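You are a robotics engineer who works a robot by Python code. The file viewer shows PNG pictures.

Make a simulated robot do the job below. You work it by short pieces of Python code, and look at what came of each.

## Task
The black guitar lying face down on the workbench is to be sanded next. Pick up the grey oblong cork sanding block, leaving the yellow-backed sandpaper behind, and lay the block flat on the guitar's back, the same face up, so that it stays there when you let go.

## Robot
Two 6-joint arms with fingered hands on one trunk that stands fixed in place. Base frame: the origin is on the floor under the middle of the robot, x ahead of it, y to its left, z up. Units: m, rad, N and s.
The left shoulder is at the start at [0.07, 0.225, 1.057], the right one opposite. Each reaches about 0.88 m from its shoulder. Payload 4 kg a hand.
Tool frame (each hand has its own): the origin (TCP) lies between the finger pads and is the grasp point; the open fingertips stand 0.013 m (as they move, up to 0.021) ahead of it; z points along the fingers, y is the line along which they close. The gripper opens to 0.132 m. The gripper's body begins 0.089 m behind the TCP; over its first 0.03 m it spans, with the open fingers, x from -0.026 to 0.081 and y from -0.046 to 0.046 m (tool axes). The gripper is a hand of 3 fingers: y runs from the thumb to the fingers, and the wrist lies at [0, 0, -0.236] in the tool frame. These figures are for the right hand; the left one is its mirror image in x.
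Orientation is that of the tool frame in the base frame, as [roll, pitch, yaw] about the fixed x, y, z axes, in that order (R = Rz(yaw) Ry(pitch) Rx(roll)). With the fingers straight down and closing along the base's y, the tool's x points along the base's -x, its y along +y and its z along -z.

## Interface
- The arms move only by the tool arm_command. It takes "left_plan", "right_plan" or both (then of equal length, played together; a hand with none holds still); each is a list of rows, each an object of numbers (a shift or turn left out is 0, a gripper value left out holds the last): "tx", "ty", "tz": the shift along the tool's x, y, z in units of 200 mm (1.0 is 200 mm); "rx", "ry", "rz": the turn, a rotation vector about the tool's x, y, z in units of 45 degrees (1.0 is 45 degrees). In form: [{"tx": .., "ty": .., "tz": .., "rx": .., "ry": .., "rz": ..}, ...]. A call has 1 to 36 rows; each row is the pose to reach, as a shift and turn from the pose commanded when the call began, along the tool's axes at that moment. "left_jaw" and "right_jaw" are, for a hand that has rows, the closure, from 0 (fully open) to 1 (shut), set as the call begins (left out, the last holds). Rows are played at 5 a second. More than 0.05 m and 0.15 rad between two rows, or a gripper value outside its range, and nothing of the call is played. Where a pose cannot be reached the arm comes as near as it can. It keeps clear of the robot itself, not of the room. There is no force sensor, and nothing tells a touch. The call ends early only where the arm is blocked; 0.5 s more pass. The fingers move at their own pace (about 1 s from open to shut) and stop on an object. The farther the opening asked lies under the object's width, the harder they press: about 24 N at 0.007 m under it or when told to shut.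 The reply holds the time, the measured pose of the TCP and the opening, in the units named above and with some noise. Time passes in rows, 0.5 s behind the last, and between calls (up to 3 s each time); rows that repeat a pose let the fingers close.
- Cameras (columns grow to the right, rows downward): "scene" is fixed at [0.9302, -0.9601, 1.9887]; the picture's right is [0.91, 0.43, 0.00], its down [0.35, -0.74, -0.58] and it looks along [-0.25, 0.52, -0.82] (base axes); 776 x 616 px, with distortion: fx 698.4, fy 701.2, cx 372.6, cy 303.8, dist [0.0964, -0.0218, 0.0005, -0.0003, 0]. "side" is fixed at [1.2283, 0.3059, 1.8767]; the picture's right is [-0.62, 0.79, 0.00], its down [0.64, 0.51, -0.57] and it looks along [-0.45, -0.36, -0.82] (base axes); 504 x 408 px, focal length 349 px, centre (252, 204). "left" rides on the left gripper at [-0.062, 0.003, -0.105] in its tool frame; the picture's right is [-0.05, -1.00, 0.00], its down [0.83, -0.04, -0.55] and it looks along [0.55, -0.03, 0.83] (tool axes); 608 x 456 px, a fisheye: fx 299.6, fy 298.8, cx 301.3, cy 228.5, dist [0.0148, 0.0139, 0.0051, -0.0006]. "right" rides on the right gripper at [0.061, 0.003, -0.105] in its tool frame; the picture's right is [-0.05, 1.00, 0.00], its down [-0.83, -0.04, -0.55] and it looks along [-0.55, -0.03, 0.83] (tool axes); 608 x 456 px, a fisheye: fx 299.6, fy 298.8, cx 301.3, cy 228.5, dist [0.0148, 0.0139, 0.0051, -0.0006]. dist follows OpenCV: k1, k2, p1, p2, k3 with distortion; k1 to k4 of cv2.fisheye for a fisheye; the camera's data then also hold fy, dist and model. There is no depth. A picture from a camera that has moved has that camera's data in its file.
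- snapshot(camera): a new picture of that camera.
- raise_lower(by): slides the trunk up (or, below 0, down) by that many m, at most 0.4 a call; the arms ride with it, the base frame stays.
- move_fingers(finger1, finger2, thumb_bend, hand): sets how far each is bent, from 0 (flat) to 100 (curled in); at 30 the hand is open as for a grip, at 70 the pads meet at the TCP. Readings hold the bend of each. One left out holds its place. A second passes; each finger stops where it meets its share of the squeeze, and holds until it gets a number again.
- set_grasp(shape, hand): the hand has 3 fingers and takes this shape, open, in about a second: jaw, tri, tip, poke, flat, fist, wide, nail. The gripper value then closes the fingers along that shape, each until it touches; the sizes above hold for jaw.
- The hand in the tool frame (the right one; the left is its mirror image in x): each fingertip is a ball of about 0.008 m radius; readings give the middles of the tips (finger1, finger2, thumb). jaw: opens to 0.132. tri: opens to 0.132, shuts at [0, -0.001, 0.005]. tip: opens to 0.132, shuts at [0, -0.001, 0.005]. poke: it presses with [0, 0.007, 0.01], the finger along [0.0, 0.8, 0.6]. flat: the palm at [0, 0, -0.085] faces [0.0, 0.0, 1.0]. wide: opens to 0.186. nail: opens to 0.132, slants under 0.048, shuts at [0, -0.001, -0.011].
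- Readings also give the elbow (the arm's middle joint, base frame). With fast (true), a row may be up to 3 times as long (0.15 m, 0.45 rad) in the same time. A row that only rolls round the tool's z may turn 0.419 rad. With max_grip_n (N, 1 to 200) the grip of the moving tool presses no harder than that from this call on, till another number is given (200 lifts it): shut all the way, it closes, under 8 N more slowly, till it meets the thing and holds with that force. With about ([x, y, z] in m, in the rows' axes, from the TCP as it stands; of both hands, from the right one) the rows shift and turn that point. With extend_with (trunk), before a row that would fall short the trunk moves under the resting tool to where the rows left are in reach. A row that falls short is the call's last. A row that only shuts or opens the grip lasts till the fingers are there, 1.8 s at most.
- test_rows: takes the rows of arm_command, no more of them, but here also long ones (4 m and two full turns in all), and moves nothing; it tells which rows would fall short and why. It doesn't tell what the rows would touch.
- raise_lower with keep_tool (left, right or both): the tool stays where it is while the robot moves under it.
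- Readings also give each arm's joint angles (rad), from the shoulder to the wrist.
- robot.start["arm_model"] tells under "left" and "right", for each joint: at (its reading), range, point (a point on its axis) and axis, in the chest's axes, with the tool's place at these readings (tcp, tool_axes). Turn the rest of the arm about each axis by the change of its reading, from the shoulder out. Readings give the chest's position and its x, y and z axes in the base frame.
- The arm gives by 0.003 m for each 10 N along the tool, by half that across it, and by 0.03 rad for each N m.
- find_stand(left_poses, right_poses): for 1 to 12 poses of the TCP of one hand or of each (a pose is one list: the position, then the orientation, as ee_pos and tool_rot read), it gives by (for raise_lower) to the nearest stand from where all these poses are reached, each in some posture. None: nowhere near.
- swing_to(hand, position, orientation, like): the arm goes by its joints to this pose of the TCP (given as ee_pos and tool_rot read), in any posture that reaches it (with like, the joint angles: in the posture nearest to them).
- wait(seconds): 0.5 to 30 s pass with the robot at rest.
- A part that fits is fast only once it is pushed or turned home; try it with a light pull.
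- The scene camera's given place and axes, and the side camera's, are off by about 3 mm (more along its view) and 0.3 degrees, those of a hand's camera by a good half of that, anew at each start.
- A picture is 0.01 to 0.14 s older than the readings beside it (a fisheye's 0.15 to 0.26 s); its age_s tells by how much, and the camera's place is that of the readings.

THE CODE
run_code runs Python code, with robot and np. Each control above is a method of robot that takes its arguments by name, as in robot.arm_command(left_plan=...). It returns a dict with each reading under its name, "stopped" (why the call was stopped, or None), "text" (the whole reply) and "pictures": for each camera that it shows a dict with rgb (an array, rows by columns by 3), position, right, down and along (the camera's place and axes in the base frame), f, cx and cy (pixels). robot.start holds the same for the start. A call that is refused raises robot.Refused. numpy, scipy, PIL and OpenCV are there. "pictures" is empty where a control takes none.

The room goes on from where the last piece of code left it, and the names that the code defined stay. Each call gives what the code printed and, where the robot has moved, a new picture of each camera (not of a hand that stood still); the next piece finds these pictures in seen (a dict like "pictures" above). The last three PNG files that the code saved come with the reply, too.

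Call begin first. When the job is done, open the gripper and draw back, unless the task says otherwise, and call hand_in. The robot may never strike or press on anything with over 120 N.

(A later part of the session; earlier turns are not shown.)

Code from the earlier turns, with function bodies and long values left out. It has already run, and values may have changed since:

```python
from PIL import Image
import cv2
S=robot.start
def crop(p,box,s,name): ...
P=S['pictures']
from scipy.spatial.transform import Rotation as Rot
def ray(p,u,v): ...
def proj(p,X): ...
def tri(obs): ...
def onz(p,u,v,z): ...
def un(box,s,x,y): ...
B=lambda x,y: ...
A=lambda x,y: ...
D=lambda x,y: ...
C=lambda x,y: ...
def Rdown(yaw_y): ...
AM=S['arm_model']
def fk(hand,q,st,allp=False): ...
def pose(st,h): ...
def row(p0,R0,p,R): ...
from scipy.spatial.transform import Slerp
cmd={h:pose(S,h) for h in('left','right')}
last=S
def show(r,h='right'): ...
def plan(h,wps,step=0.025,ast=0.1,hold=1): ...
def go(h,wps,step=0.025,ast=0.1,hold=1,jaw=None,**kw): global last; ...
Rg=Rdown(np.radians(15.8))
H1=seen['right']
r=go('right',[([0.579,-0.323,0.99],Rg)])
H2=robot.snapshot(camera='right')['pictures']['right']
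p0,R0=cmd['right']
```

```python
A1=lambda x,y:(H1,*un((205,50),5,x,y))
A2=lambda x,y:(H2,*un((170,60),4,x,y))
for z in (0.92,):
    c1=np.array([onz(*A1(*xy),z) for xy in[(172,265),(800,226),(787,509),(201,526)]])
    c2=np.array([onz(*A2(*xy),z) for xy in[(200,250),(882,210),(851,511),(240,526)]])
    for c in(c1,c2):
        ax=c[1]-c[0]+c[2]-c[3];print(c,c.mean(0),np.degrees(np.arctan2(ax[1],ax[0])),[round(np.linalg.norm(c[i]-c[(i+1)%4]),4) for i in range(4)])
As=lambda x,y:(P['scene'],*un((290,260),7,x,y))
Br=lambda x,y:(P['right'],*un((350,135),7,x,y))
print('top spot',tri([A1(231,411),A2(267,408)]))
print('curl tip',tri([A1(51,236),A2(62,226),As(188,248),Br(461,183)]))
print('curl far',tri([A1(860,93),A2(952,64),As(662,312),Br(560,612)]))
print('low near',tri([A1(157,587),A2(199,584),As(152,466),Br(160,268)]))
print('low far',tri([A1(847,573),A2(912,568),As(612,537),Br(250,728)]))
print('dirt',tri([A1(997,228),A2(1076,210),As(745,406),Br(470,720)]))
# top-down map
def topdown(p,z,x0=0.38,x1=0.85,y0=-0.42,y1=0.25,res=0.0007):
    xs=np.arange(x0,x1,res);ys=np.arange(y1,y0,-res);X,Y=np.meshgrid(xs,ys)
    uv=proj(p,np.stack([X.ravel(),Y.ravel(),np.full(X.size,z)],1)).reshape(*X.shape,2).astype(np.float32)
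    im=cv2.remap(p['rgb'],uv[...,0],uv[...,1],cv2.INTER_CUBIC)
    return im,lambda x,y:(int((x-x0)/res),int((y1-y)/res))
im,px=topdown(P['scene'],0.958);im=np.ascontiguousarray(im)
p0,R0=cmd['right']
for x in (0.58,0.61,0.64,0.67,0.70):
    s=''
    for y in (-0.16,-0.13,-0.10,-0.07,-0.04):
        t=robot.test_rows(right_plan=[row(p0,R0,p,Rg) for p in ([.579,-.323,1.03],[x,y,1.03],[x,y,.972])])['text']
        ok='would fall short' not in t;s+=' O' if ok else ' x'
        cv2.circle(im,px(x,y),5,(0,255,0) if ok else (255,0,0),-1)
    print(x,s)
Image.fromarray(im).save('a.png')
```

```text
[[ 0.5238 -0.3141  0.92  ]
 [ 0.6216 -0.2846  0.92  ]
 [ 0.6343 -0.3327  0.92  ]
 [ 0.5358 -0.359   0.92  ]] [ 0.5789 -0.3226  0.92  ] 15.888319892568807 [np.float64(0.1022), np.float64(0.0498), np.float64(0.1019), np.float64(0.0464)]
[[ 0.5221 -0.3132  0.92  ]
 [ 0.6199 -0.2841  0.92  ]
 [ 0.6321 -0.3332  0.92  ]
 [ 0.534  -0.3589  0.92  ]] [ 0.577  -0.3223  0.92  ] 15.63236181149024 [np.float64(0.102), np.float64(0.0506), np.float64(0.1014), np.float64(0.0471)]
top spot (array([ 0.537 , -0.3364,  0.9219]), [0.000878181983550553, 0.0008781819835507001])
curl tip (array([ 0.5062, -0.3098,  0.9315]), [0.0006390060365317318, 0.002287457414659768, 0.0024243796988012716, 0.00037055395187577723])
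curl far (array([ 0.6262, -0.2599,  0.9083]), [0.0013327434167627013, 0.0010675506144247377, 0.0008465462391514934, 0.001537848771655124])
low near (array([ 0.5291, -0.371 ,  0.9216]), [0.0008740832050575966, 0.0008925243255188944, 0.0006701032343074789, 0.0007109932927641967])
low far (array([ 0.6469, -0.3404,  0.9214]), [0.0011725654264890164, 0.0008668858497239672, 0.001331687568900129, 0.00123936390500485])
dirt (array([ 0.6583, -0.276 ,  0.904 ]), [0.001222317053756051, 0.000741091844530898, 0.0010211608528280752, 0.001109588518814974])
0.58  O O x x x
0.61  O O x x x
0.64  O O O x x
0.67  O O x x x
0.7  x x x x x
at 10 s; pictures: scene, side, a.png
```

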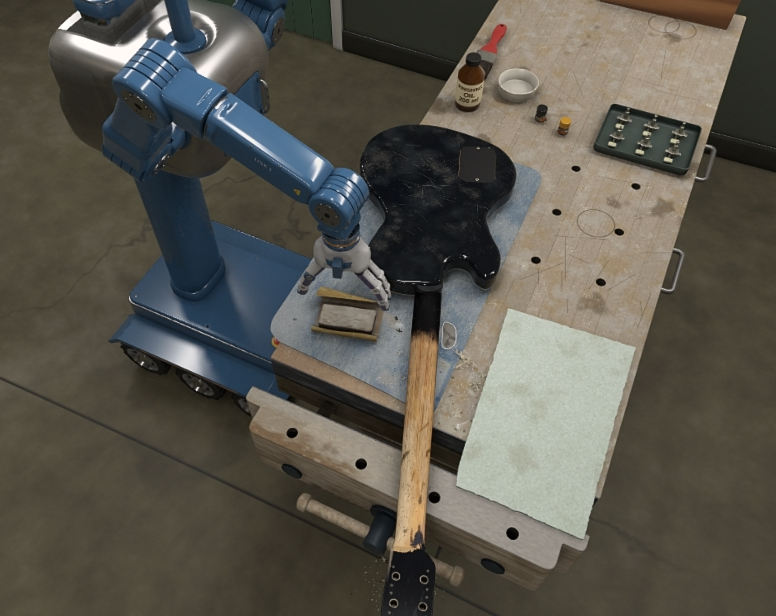

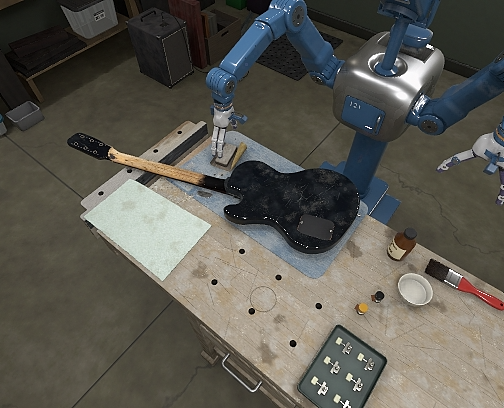

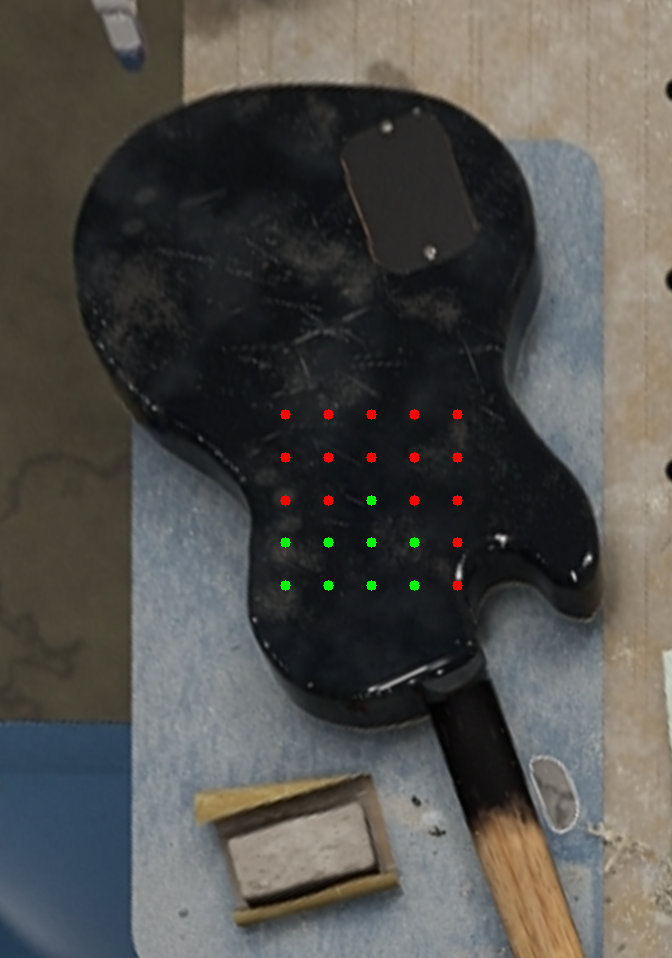

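```python
for j in (0.25,0.08):
    r=go('right',[([0.579,-0.323,0.99],Rg)],hold=3,jaw=j)
print(r['chest position'],r['chest axes'])
```

```text
stopped None t 11.8
  ee_pos [0.5761, -0.3228, 0.9901]
  tool_rot [-3.141, 0.002, 1.848]
  width 0.0982
  bend [40.0, 40.0, 40.0]
  fingertips [[0.0117, 0.057, 0.0046], [-0.0114, 0.0568, 0.0044], [0.0006, -0.0589, 0.0043]]
  joint angles [2.649, 0.246, 0.0, 1.422, -0.232, -1.203, -0.316]
  err [-0.0029  0.0002  0.0001] [-0.0021  0.      0.0014]
stopped None t 13.3
  ee_pos [0.5761, -0.3228, 0.9901]
  tool_rot [-3.141, 0.002, 1.848]
  width 0.1207
  bend [33.0, 33.0, 34.0]
  fingertips [[0.012, 0.0696, 0.0059], [-0.0121, 0.0688, 0.0048], [0.0001, -0.0698, 0.0033]]
  joint angles [2.649, 0.246, 0.0, 1.422, -0.232, -1.203, -0.316]
  err [-0.0029  0.0002  0.0001] [-0.0021  0.      0.0014]
[0.0211, -0.0005, 1.0559] [[0.9998, -0.0001, -0.0191], [0.0001, 1.0, 0.0], [0.0191, 0.0, 0.9998]]
at 13 s; pictures: scene, right, side
```

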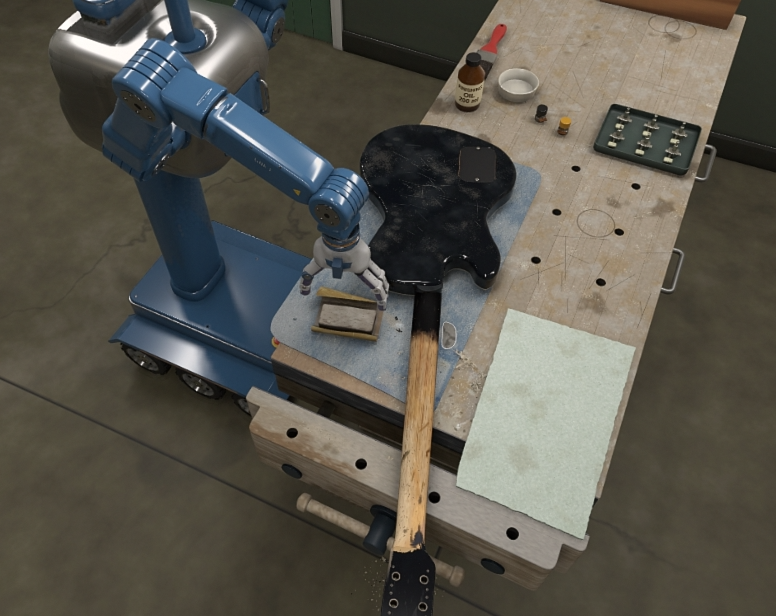

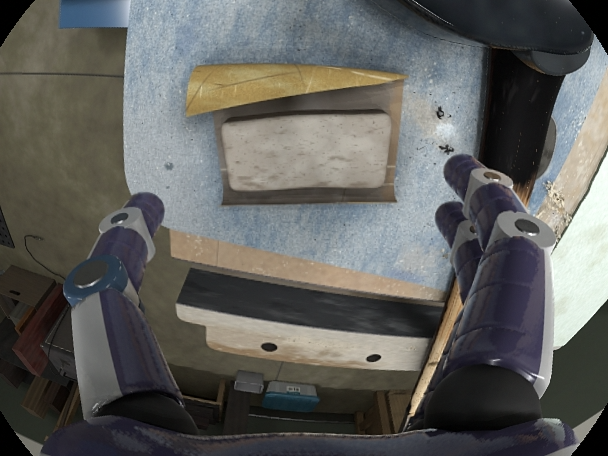

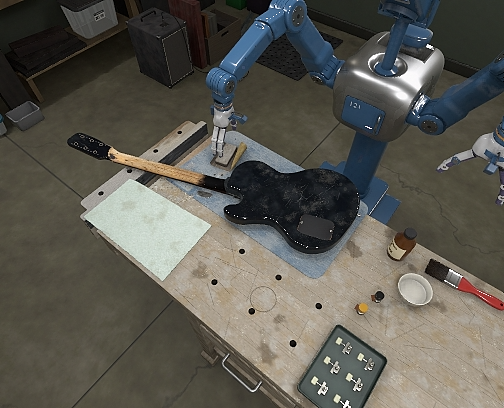

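```python
cmd['right']=(pose(last,'right')[0],Rg)
r=go('right',[([0.579,-0.3222,0.945],Rg)],step=0.012,hold=2)
H3=robot.snapshot(camera='right')['pictures']['right']
crop(H3,(110,60,510,300),3,'b.png')
im,px=topdown(H3,0.921,0.49,0.68,-0.40,-0.24,0.0002);im=np.ascontiguousarray(im)
p,R=pose(r,'right')
for t in r['right_fingertips']:
    w=p+R@np.array(t);print(w);cv2.circle(im,px(*w[:2]),40,(255,0,0),2)
cv2.circle(im,px(*p[:2]),4,(255,0,0),-1)
Image.fromarray(im).save('a.png')
```

```text
stopped None t 14.7
  ee_pos [0.5806, -0.3232, 0.9444]
  tool_rot [-3.141, 0.002, 1.848]
  width 0.1207
  bend [33.0, 33.0, 34.0]
  fingertips [[0.012, 0.0696, 0.0059], [-0.0121, 0.0688, 0.0048], [0.0001, -0.0698, 0.0033]]
  joint angles [2.588, 0.257, 0.0, 1.473, -0.246, -1.091, -0.305]
  err [ 0.0016 -0.001  -0.0006] [-0.0021  0.      0.0014]
[ 0.6443 -0.2926  0.9384]
[ 0.6501 -0.316   0.9396]
[ 0.5134 -0.3422  0.9411]
at 15 s; pictures: scene, right, side, b.png, a.png
```

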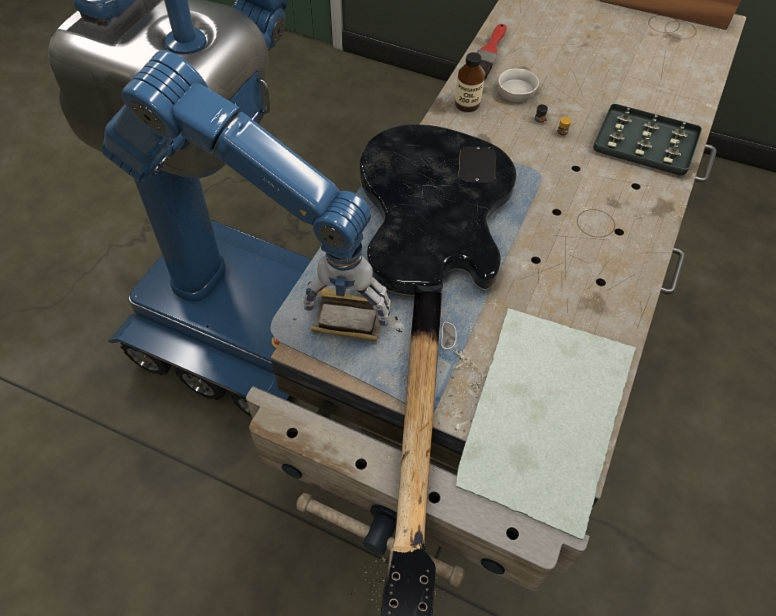

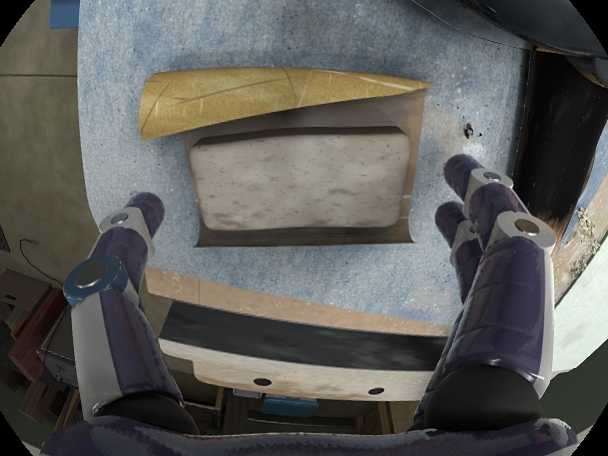

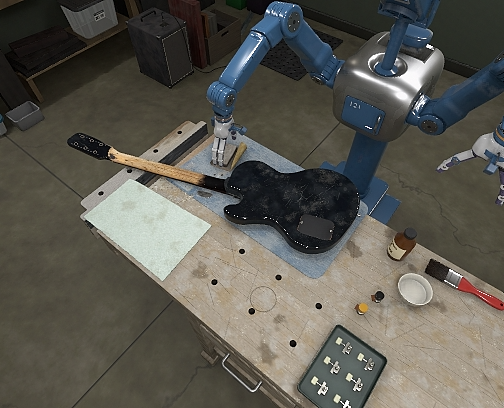

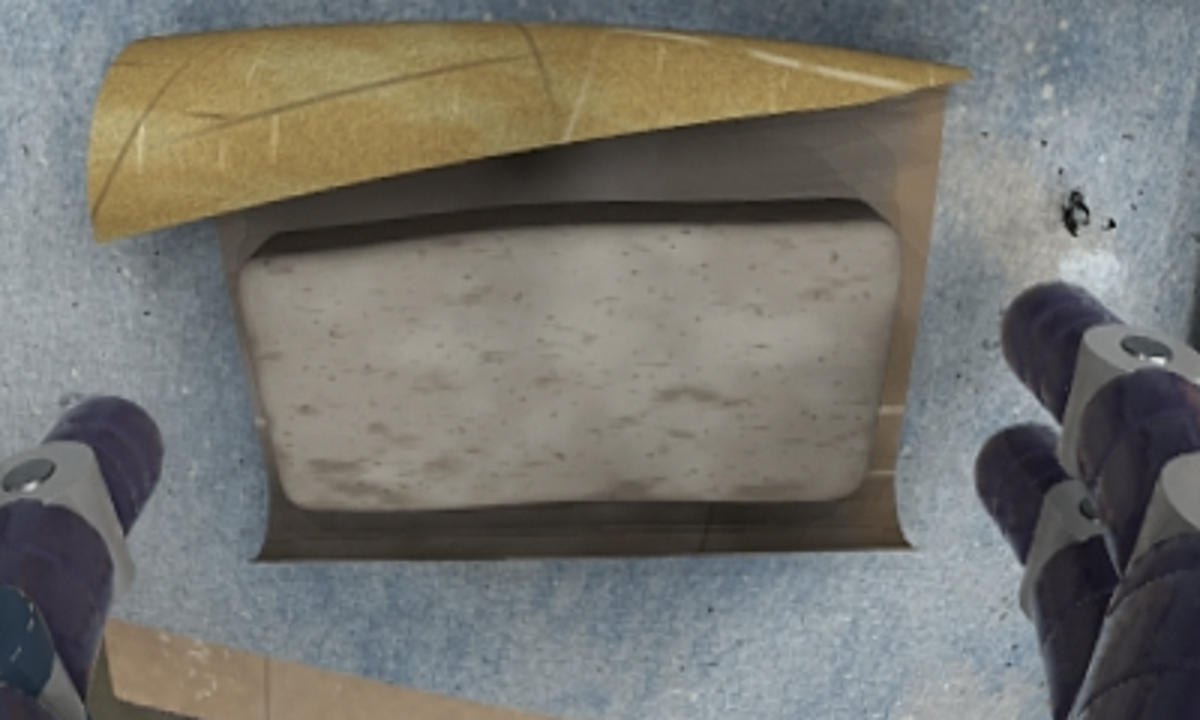

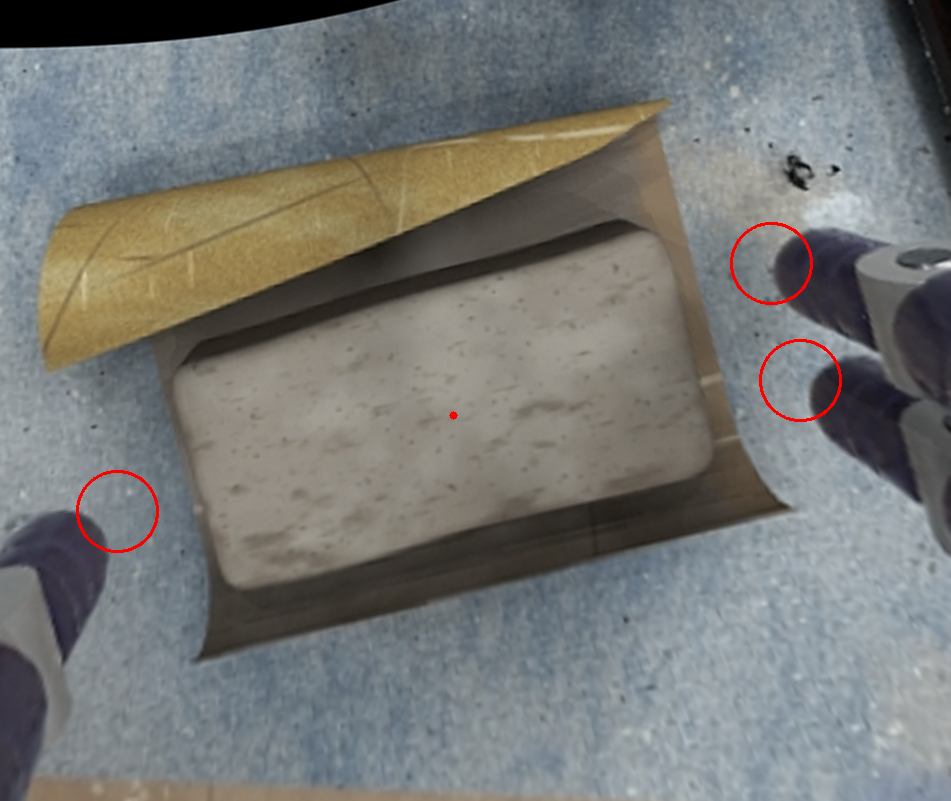

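```python
A3=lambda x,y:(H3,*un((110,60),3,x,y))
print('top spot',tri([A1(231,411),A2(267,408),A3(307,409)]))
print('top spot2',tri([A1(733,260),A2(792,246),A3(833,257)]))
print('paper mark',tri([A1(831,441),A2(898,425),A3(903,410)]))
print('paper mark2',tri([A1(160,453),A2(200,437),A3(255,423)]))
print('dirt',tri([A1(997,228),A2(1076,210),A3(1076,212)]))
cmd['right']=(pose(last,'right')[0],Rg)
r=go('right',[([0.5795,-0.3224,0.918],Rg)],step=0.006,hold=2)
H4=robot.snapshot(camera='right')['pictures']['right']
crop(H4,(90,60,530,320),3,'b.png')
crop(robot.snapshot(camera='scene')['pictures']['scene'],(280,250,420,360),7,'a.png')
```

```text
top spot (array([ 0.5375, -0.3362,  0.923 ]), [0.0005558412406712546, 0.0012066548739100415, 0.0006542371439374141])
top spot2 (array([ 0.6097, -0.2923,  0.9259]), [0.0016197389617004536, 0.0028668968047678737, 0.0012557628606708574])
paper mark (array([ 0.6419, -0.3217,  0.9051]), [0.0005818170816440179, 0.0012410110649375156, 0.0007256555926238989])
paper mark2 (array([ 0.5237, -0.3518,  0.905 ]), [0.0008455194069876928, 0.001317751568997865, 0.00047692237770444927])
dirt (array([ 0.6575, -0.2753,  0.9079]), [0.0005873476055075351, 0.0011950938408800838, 0.0006225034589029482])
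stopped None t 16.1
  ee_pos [0.579, -0.3197, 0.9183]
  tool_rot [-3.141, 0.002, 1.848]
  width 0.1207
  bend [33.0, 33.0, 34.0]
  fingertips [[0.012, 0.0696, 0.0059], [-0.0121, 0.0688, 0.0048], [0.0001, -0.0698, 0.0033]]
  joint angles [2.553, 0.258, 0.0, 1.508, -0.25, -1.025, -0.297]
  err [-0.0005  0.0027  0.0003] [-0.0021  0.      0.0014]
at 16 s; pictures: scene, right, side, b.png, a.png
```

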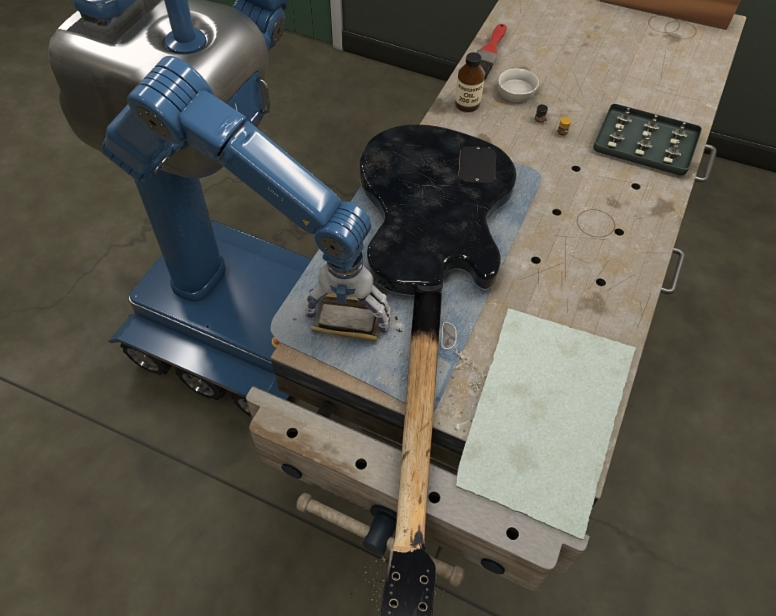

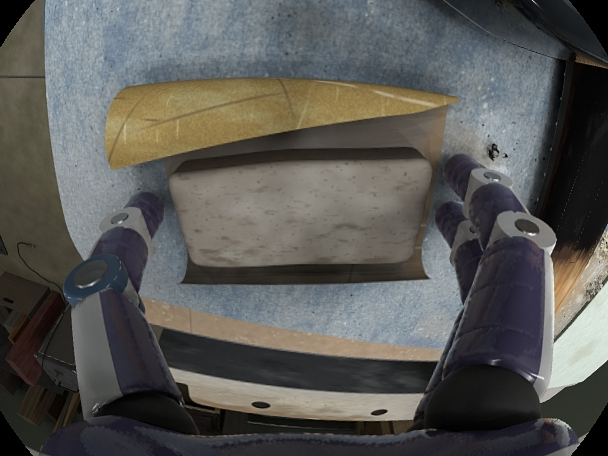

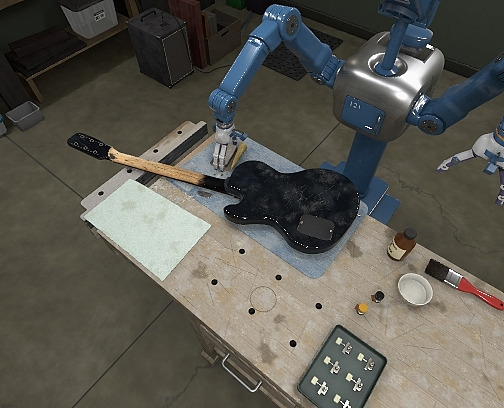

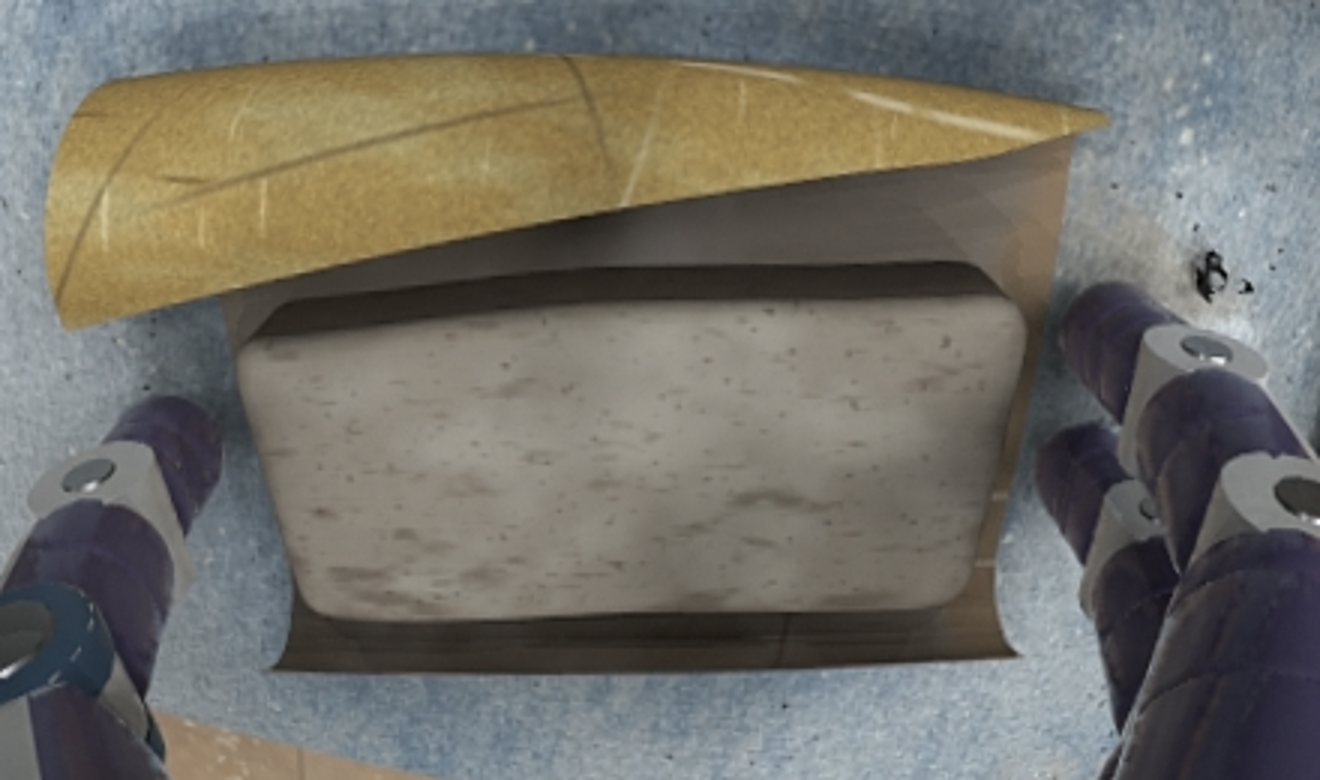

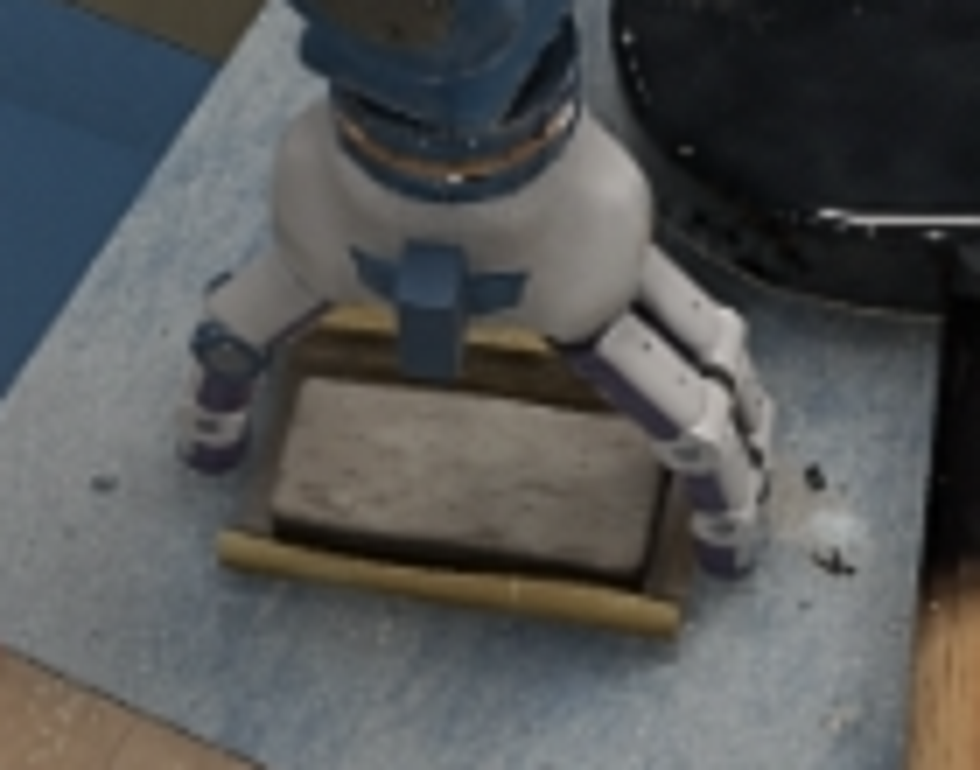

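```python
cmd['right']=(pose(last,'right')[0],Rg)
r=go('right',[([0.5793,-0.3217,0.9197],Rg)],step=0.006,hold=2)
r=go('right',[(cmd['right'][0],Rg)],hold=8,jaw=0.45,max_grip_n=10)
H5=robot.snapshot(camera='right')['pictures']['right']
crop(H5,(90,60,530,320),3,'b.png')
crop(robot.snapshot(camera='scene')['pictures']['scene'],(280,250,420,360),7,'a.png')
```

```text
stopped None t 16.8
  ee_pos [0.5796, -0.3228, 0.9187]
  tool_rot [-3.141, 0.001, 1.848]
  width 0.1207
  bend [33.0, 33.0, 34.0]
  fingertips [[0.012, 0.0696, 0.0059], [-0.0121, 0.0688, 0.0048], [0.0001, -0.0698, 0.0033]]
  joint angles [2.553, 0.264, 0.0, 1.503, -0.255, -1.03, -0.298]
  err [ 0.0003 -0.0011 -0.001 ] [-0.0011  0.0003  0.0014]
stopped None t 19.4
  ee_pos [0.5797, -0.3228, 0.9186]
  tool_rot [-3.141, 0.001, 1.848]
  width 0.0953
  bend [42.0, 42.0, 40.0]
  fingertips [[0.0124, 0.0553, 0.0055], [-0.0113, 0.0538, 0.0061], [0.0, -0.0592, 0.0053]]
  joint angles [2.553, 0.264, 0.0, 1.503, -0.255, -1.03, -0.298]
  err [ 0.0004 -0.0011 -0.0011] [-0.0011  0.0003  0.0014]
at 19 s; pictures: scene, right, side, b.png, a.png
```

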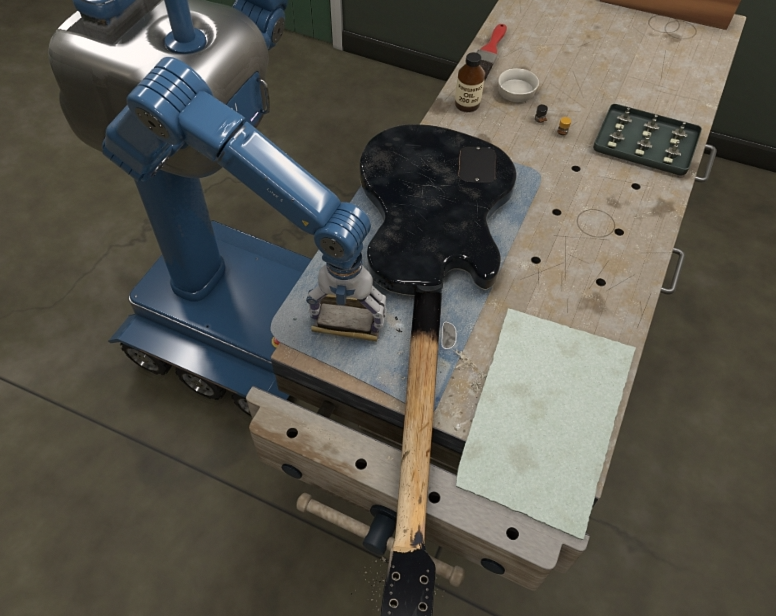

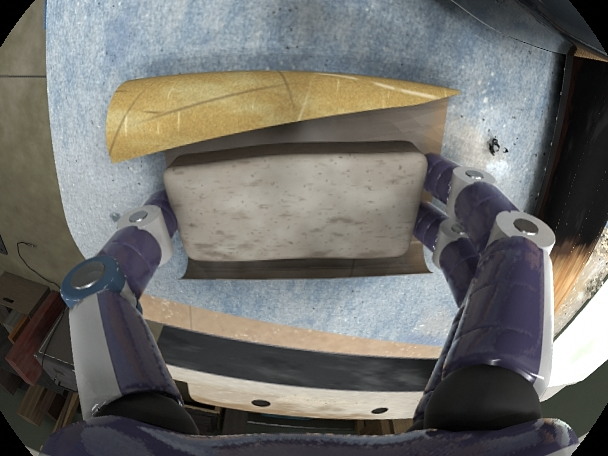

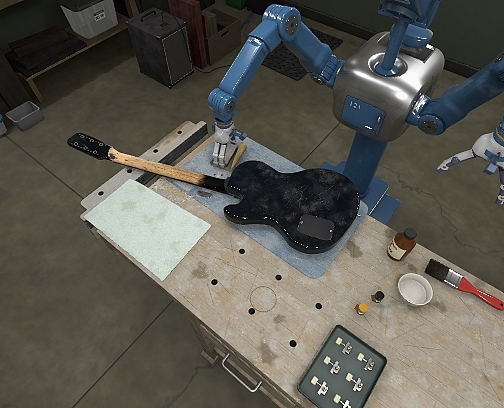

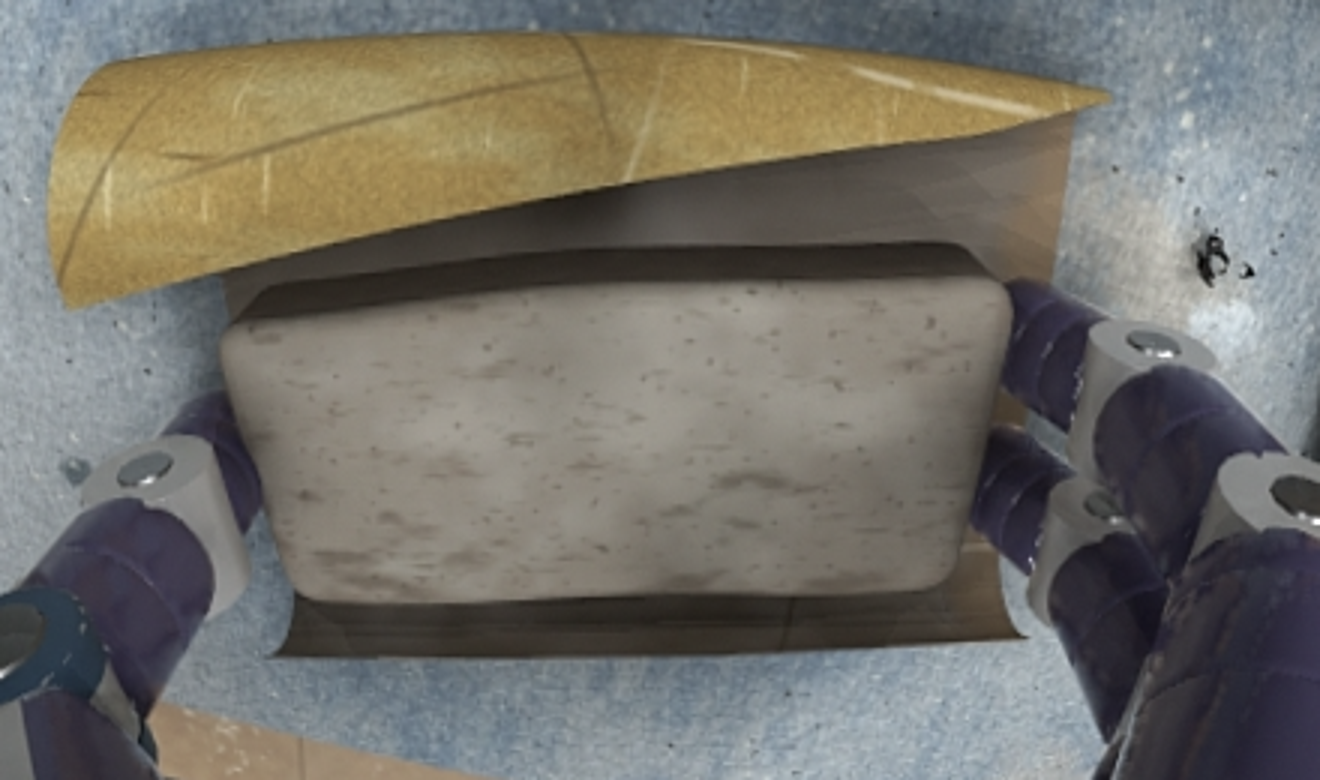

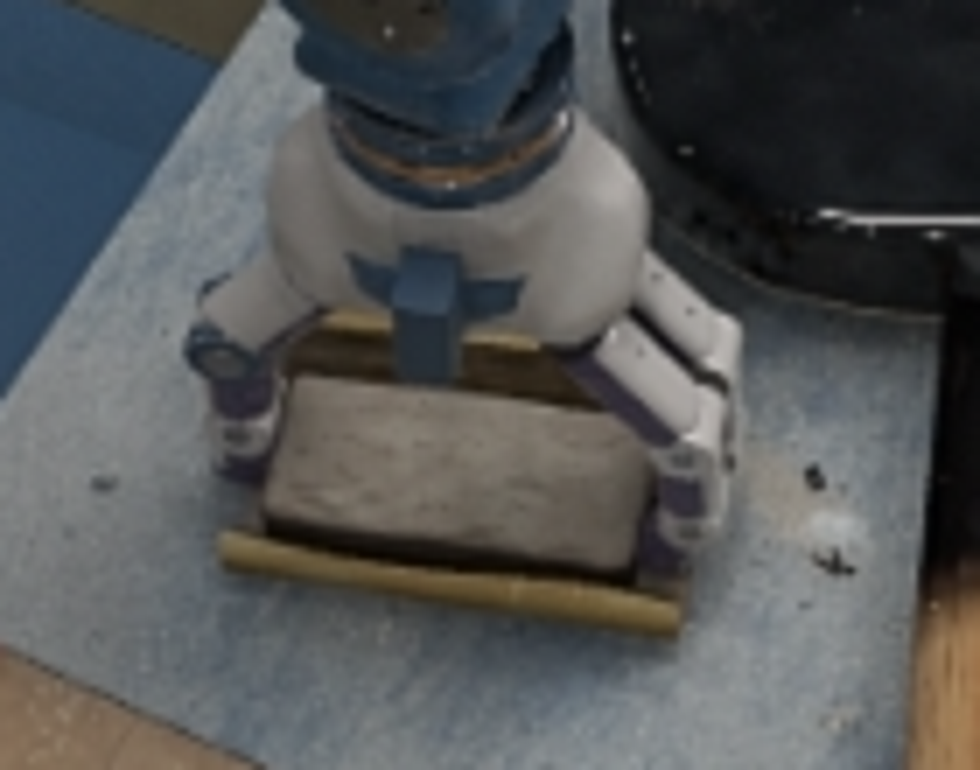

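```python
zgrasp=last['right_ee_pos'][2]
pc=cmd['right'][0].copy()
r=go('right',[(pc+[0,0,0.012],Rg)],step=0.003,hold=0)
r=go('right',[(pc+[0,0,0.045],Rg)],step=0.006,hold=1)
H6=robot.snapshot(camera='right')['pictures']['right']
crop(H6,(90,60,530,320),3,'b.png')
crop(robot.snapshot(camera='scene')['pictures']['scene'],(280,250,420,360),7,'a.png')
```

```text
stopped None t 20.7
  ee_pos [0.5782, -0.3249, 0.9323]
  tool_rot [-3.141, 0.002, 1.848]
  width 0.0953
  bend [42.0, 42.0, 40.0]
  fingertips [[0.0124, 0.0553, 0.0055], [-0.0113, 0.0538, 0.0061], [0.0, -0.0592, 0.0053]]
  joint angles [2.573, 0.262, 0.0, 1.492, -0.253, -1.058, -0.3]
  err [-0.0011 -0.0032  0.0006] [-0.0021  0.      0.0014]
stopped None t 22.3
  ee_pos [0.5784, -0.3223, 0.9656]
  tool_rot [-3.141, 0.002, 1.848]
  width 0.0953
  bend [42.0, 42.0, 40.0]
  fingertips [[0.0124, 0.0553, 0.0055], [-0.0113, 0.0538, 0.0061], [0.0, -0.0592, 0.0053]]
  joint angles [2.615, 0.253, 0.0, 1.45, -0.239, -1.141, -0.311]
  err [-0.0009 -0.0006  0.0009] [-0.0021  0.      0.0014]
at 22 s; pictures: scene, right, side, b.png, a.png
```

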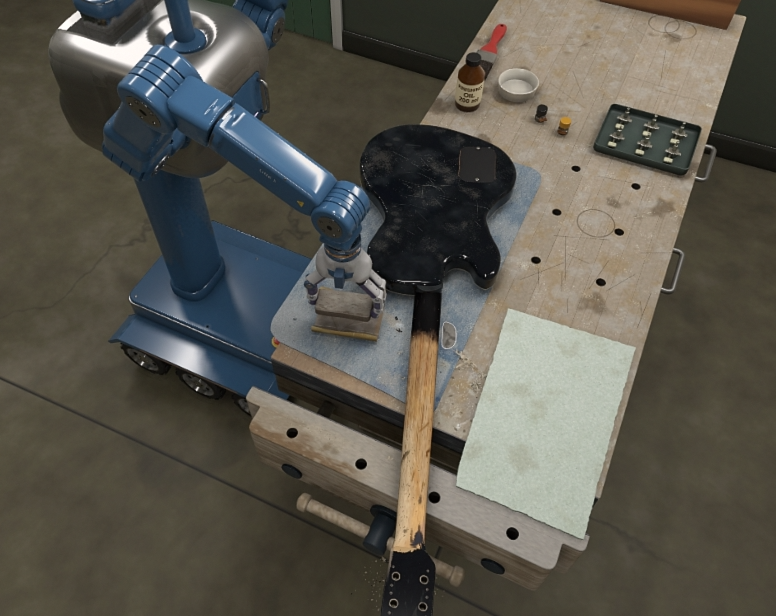

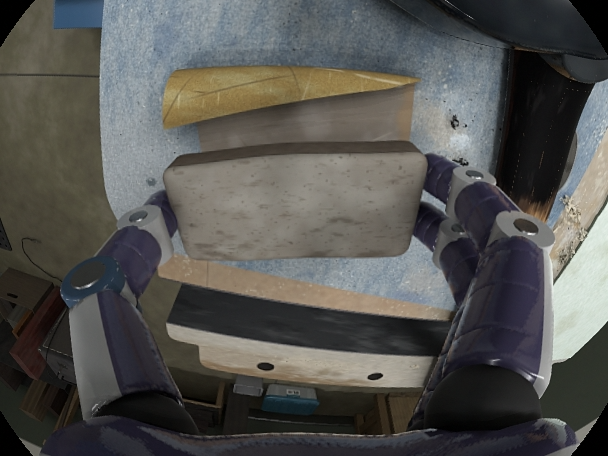

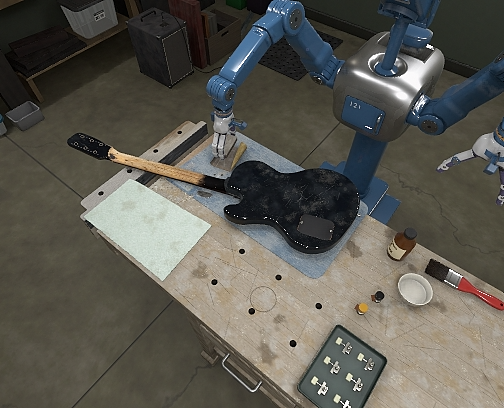

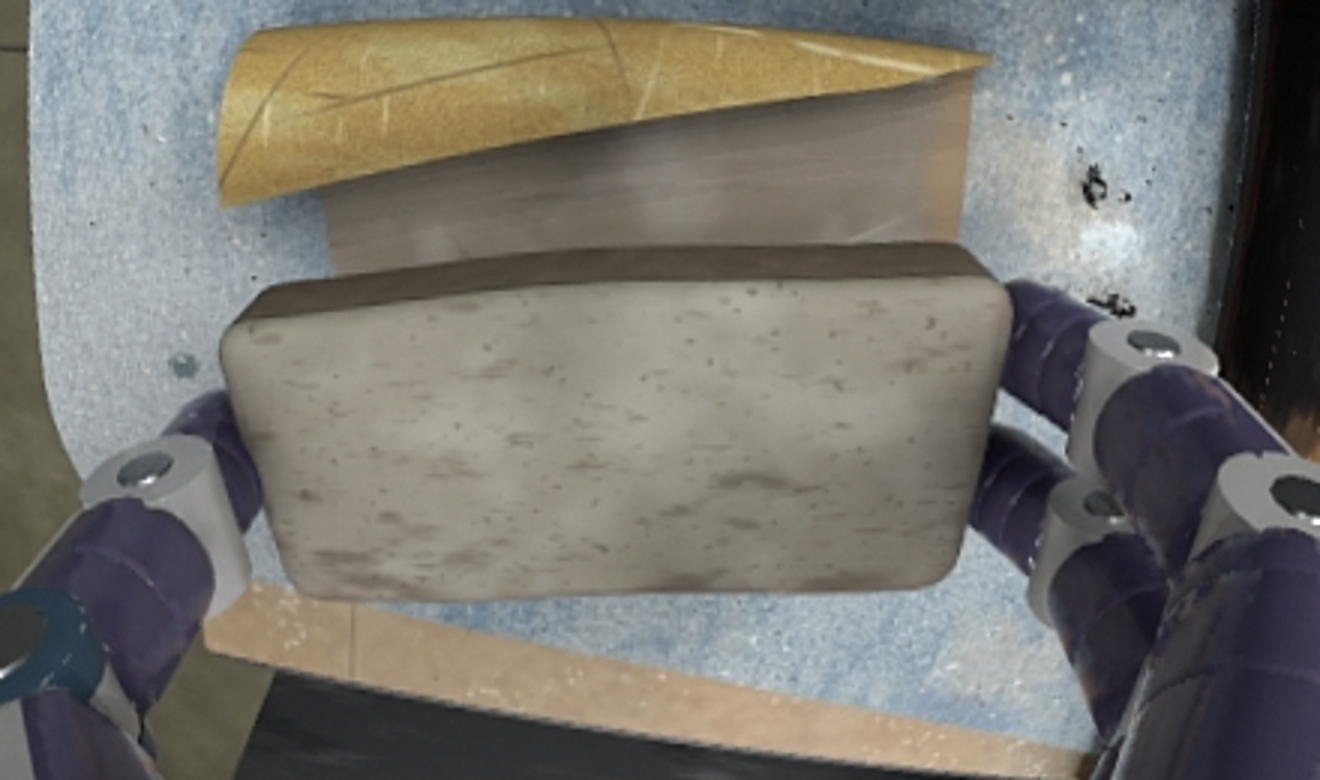

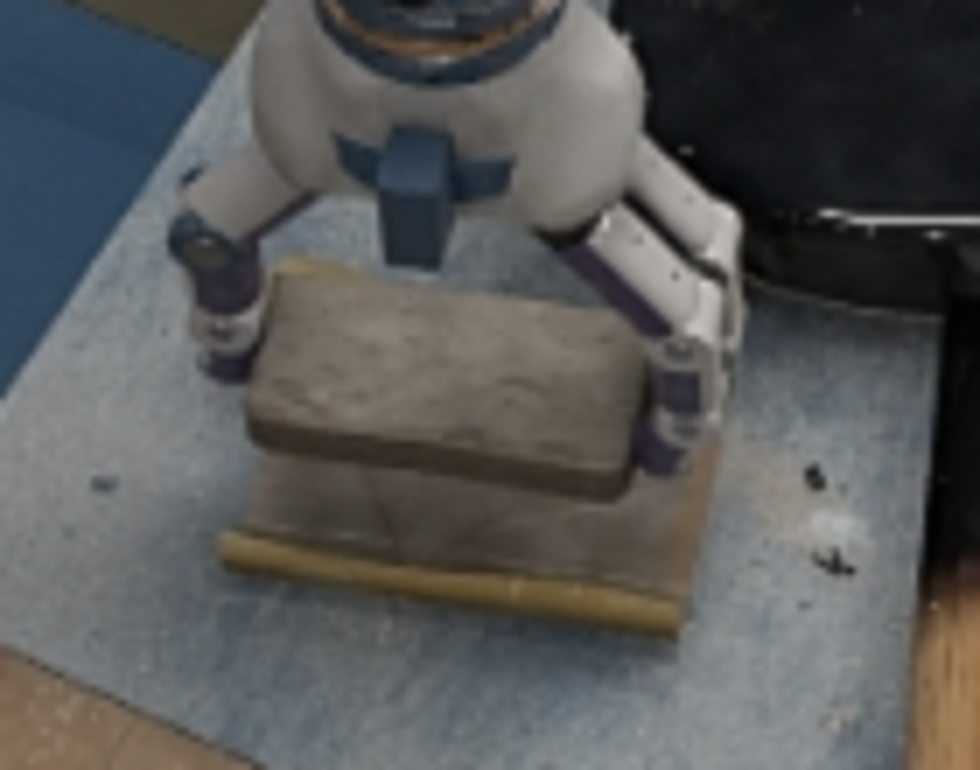

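```python
r=go('right',[([0.58,-0.322,1.03],Rg),([0.63,-0.20,1.03],Rg)],step=0.015,hold=2)
G1=robot.snapshot(camera='right')['pictures']['right']
p0,R0=cmd['right']
for x,y in [(0.635,-0.11),(0.635,-0.10),(0.64,-0.095),(0.64,-0.09),(0.65,-0.09),(0.65,-0.08)]:
    t=robot.test_rows(right_plan=[row(p0,R0,p,Rg) for p in ([x,y,1.02],[x,y,.97],[x,y,1.06])])['text']
    print(x,y,t.split('\n')[0])
```

```text
stopped None t 25.7
  ee_pos [0.6289, -0.1994, 1.031]
  tool_rot [-3.14, 0.004, 1.847]
  width 0.0953
  bend [42.0, 42.0, 40.0]
  fingertips [[0.0124, 0.0553, 0.0055], [-0.0113, 0.0538, 0.0061], [0.0, -0.0592, 0.0053]]
  joint angles [2.503, -0.052, 0.0, 1.086, 0.038, -1.398, -0.251]
  err [-0.0011  0.0006  0.001 ] [-0.0043  0.0004  0.0004]
0.635 -0.11 every row is in reach
0.635 -0.1 every row is in reach
0.64 -0.095 every row is in reach
0.64 -0.09 every row is in reach
0.65 -0.09 every row is in reach
0.65 -0.08 every row is in reach
at 26 s; pictures: scene, right, side
```

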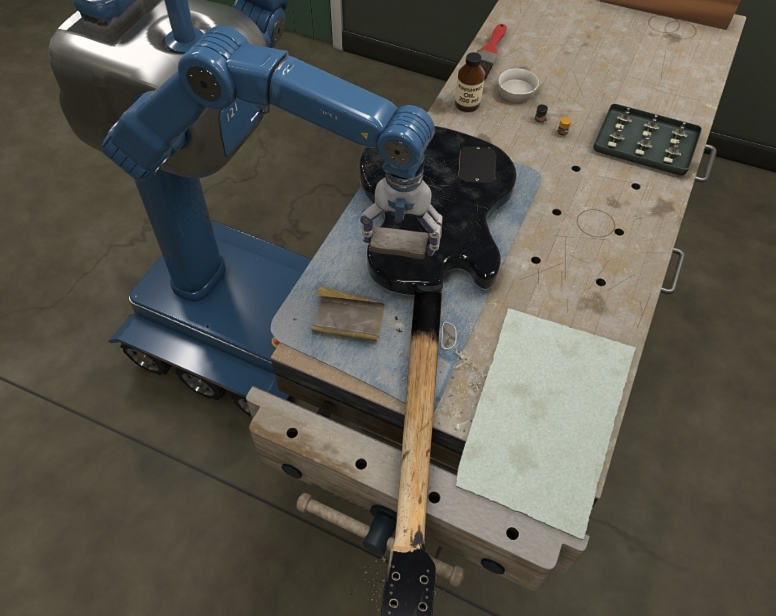

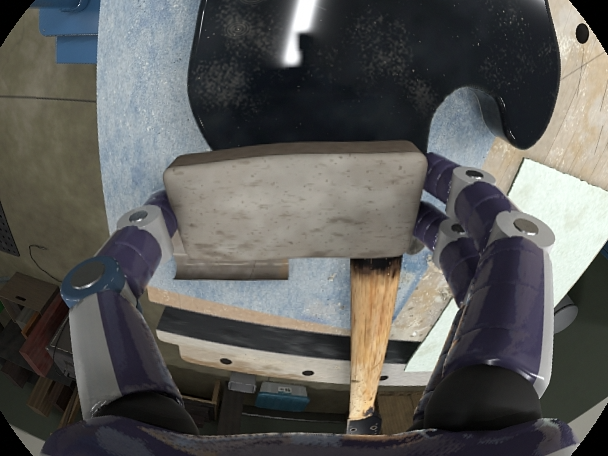

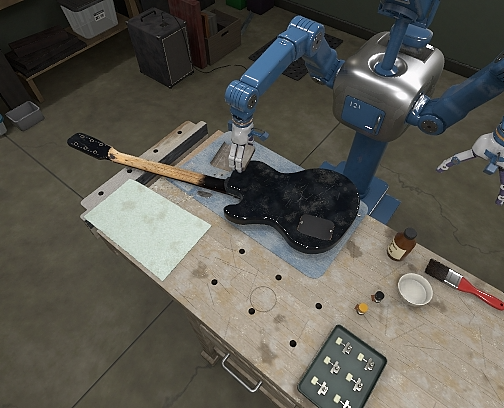

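```python
r=go('right',[([0.636,-0.145,1.03],Rg)],step=0.015,hold=2)
G2=robot.snapshot(camera='right')['pictures']['right']
r=go('right',[([0.641,-0.092,1.03],Rg)],step=0.015,hold=2)
G3=robot.snapshot(camera='right')['pictures']['right']
def patch(p,c,z,h=0.014,res=0.0005):
    xs=np.arange(-h,h,res);X,Y=np.meshgrid(xs+c[0],xs+c[1])
    uv=proj(p,np.stack([X.ravel(),Y.ravel(),np.full(X.size,z)],1)).reshape(*X.shape,2).astype(np.float32)
    g=cv2.remap(p['rgb'].astype(np.float32).mean(2),uv[...,0],uv[...,1],cv2.INTER_LINEAR)
    g=cv2.GaussianBlur(g,(0,0),1)-cv2.GaussianBlur(g,(0,0),6)
    return g
def sweep(pa,pb,c,zs):
    best=(-1,0,0)
    for z in zs:
        a=patch(pa,c,z,0.018);b=patch(pb,c,z,0.018)
        m=cv2.matchTemplate(a[8:-8,:],b[8:-8,8:-8],cv2.TM_CCOEFF_NORMED)
        if m.max()>best[0]: best=(round(float(m.max()),2),round(float(z),4),int(m.argmax())-8)
    return best
zs=np.arange(0.94,0.975,0.0005)
for c in [(0.58,-0.15),(0.585,-0.125),(0.655,-0.125),(0.58,-0.095),(0.69,-0.06),(0.66,-0.06),(0.62,-0.10)]:
    print('12',c,sweep(G1,G2,c,zs))
for c in [(0.575,-0.085),(0.69,-0.05),(0.66,-0.055),(0.62,-0.04),(0.60,-0.02),(0.64,-0.02)]:
    print('23',c,sweep(G2,G3,c,zs))
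ims=[topdown(g,0.958,0.52,0.76,-0.22,0.06,0.0005)[0] for g in(G1,G2,G3)]
Image.fromarray(np.clip(np.hstack(ims).astype(float)*2,0,255).astype(np.uint8)).save('a.png')
```

```text
stopped None t 27.3
  ee_pos [0.6347, -0.1468, 1.0306]
  tool_rot [-3.14, 0.004, 1.847]
  width 0.0953
  bend [42.0, 42.0, 40.0]
  fingertips [[0.0124, 0.0553, 0.0055], [-0.0113, 0.0538, 0.0061], [0.0, -0.0592, 0.0053]]
  joint angles [2.464, -0.154, 0.0, 1.007, 0.115, -1.435, -0.192]
  err [-0.0013 -0.0018  0.0006] [-0.0043  0.0004  0.0004]
stopped None t 28.7
  ee_pos [0.6396, -0.0927, 1.0302]
  tool_rot [-3.136, -0.001, 1.85]
  width 0.0953
  bend [42.0, 42.0, 40.0]
  fingertips [[0.0124, 0.0553, 0.0055], [-0.0113, 0.0538, 0.0061], [0.0, -0.0592, 0.0053]]
  joint angles [2.407, -0.244, 0.0, 0.883, 0.18, -1.496, -0.126]
  err [-0.0014 -0.0007  0.0002] [-0.0006  0.0057  0.0034]
12 (0.58, -0.15) (0.39, 0.9535, 0)
12 (0.585, -0.125) (0.43, 0.954, -1)
12 (0.655, -0.125) (0.43, 0.954, 0)
12 (0.58, -0.095) (0.09, 0.94, 8)
12 (0.69, -0.06) (0.1, 0.9555, 8)
12 (0.66, -0.06) (0.0, 0.94, -8)
12 (0.62, -0.1) (0.05, 0.94, 8)
23 (0.575, -0.085) (0.96, 0.962, 0)
23 (0.69, -0.05) (0.92, 0.96, 1)
23 (0.66, -0.055) (0.49, 0.9605, 1)
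23 (0.62, -0.04) (0.07, 0.9405, 8)
23 (0.6, -0.02) (0.0, 0.94, -8)
23 (0.64, -0.02) (0.0, 0.94, -8)
at 29 s; pictures: scene, right, side, a.png
```

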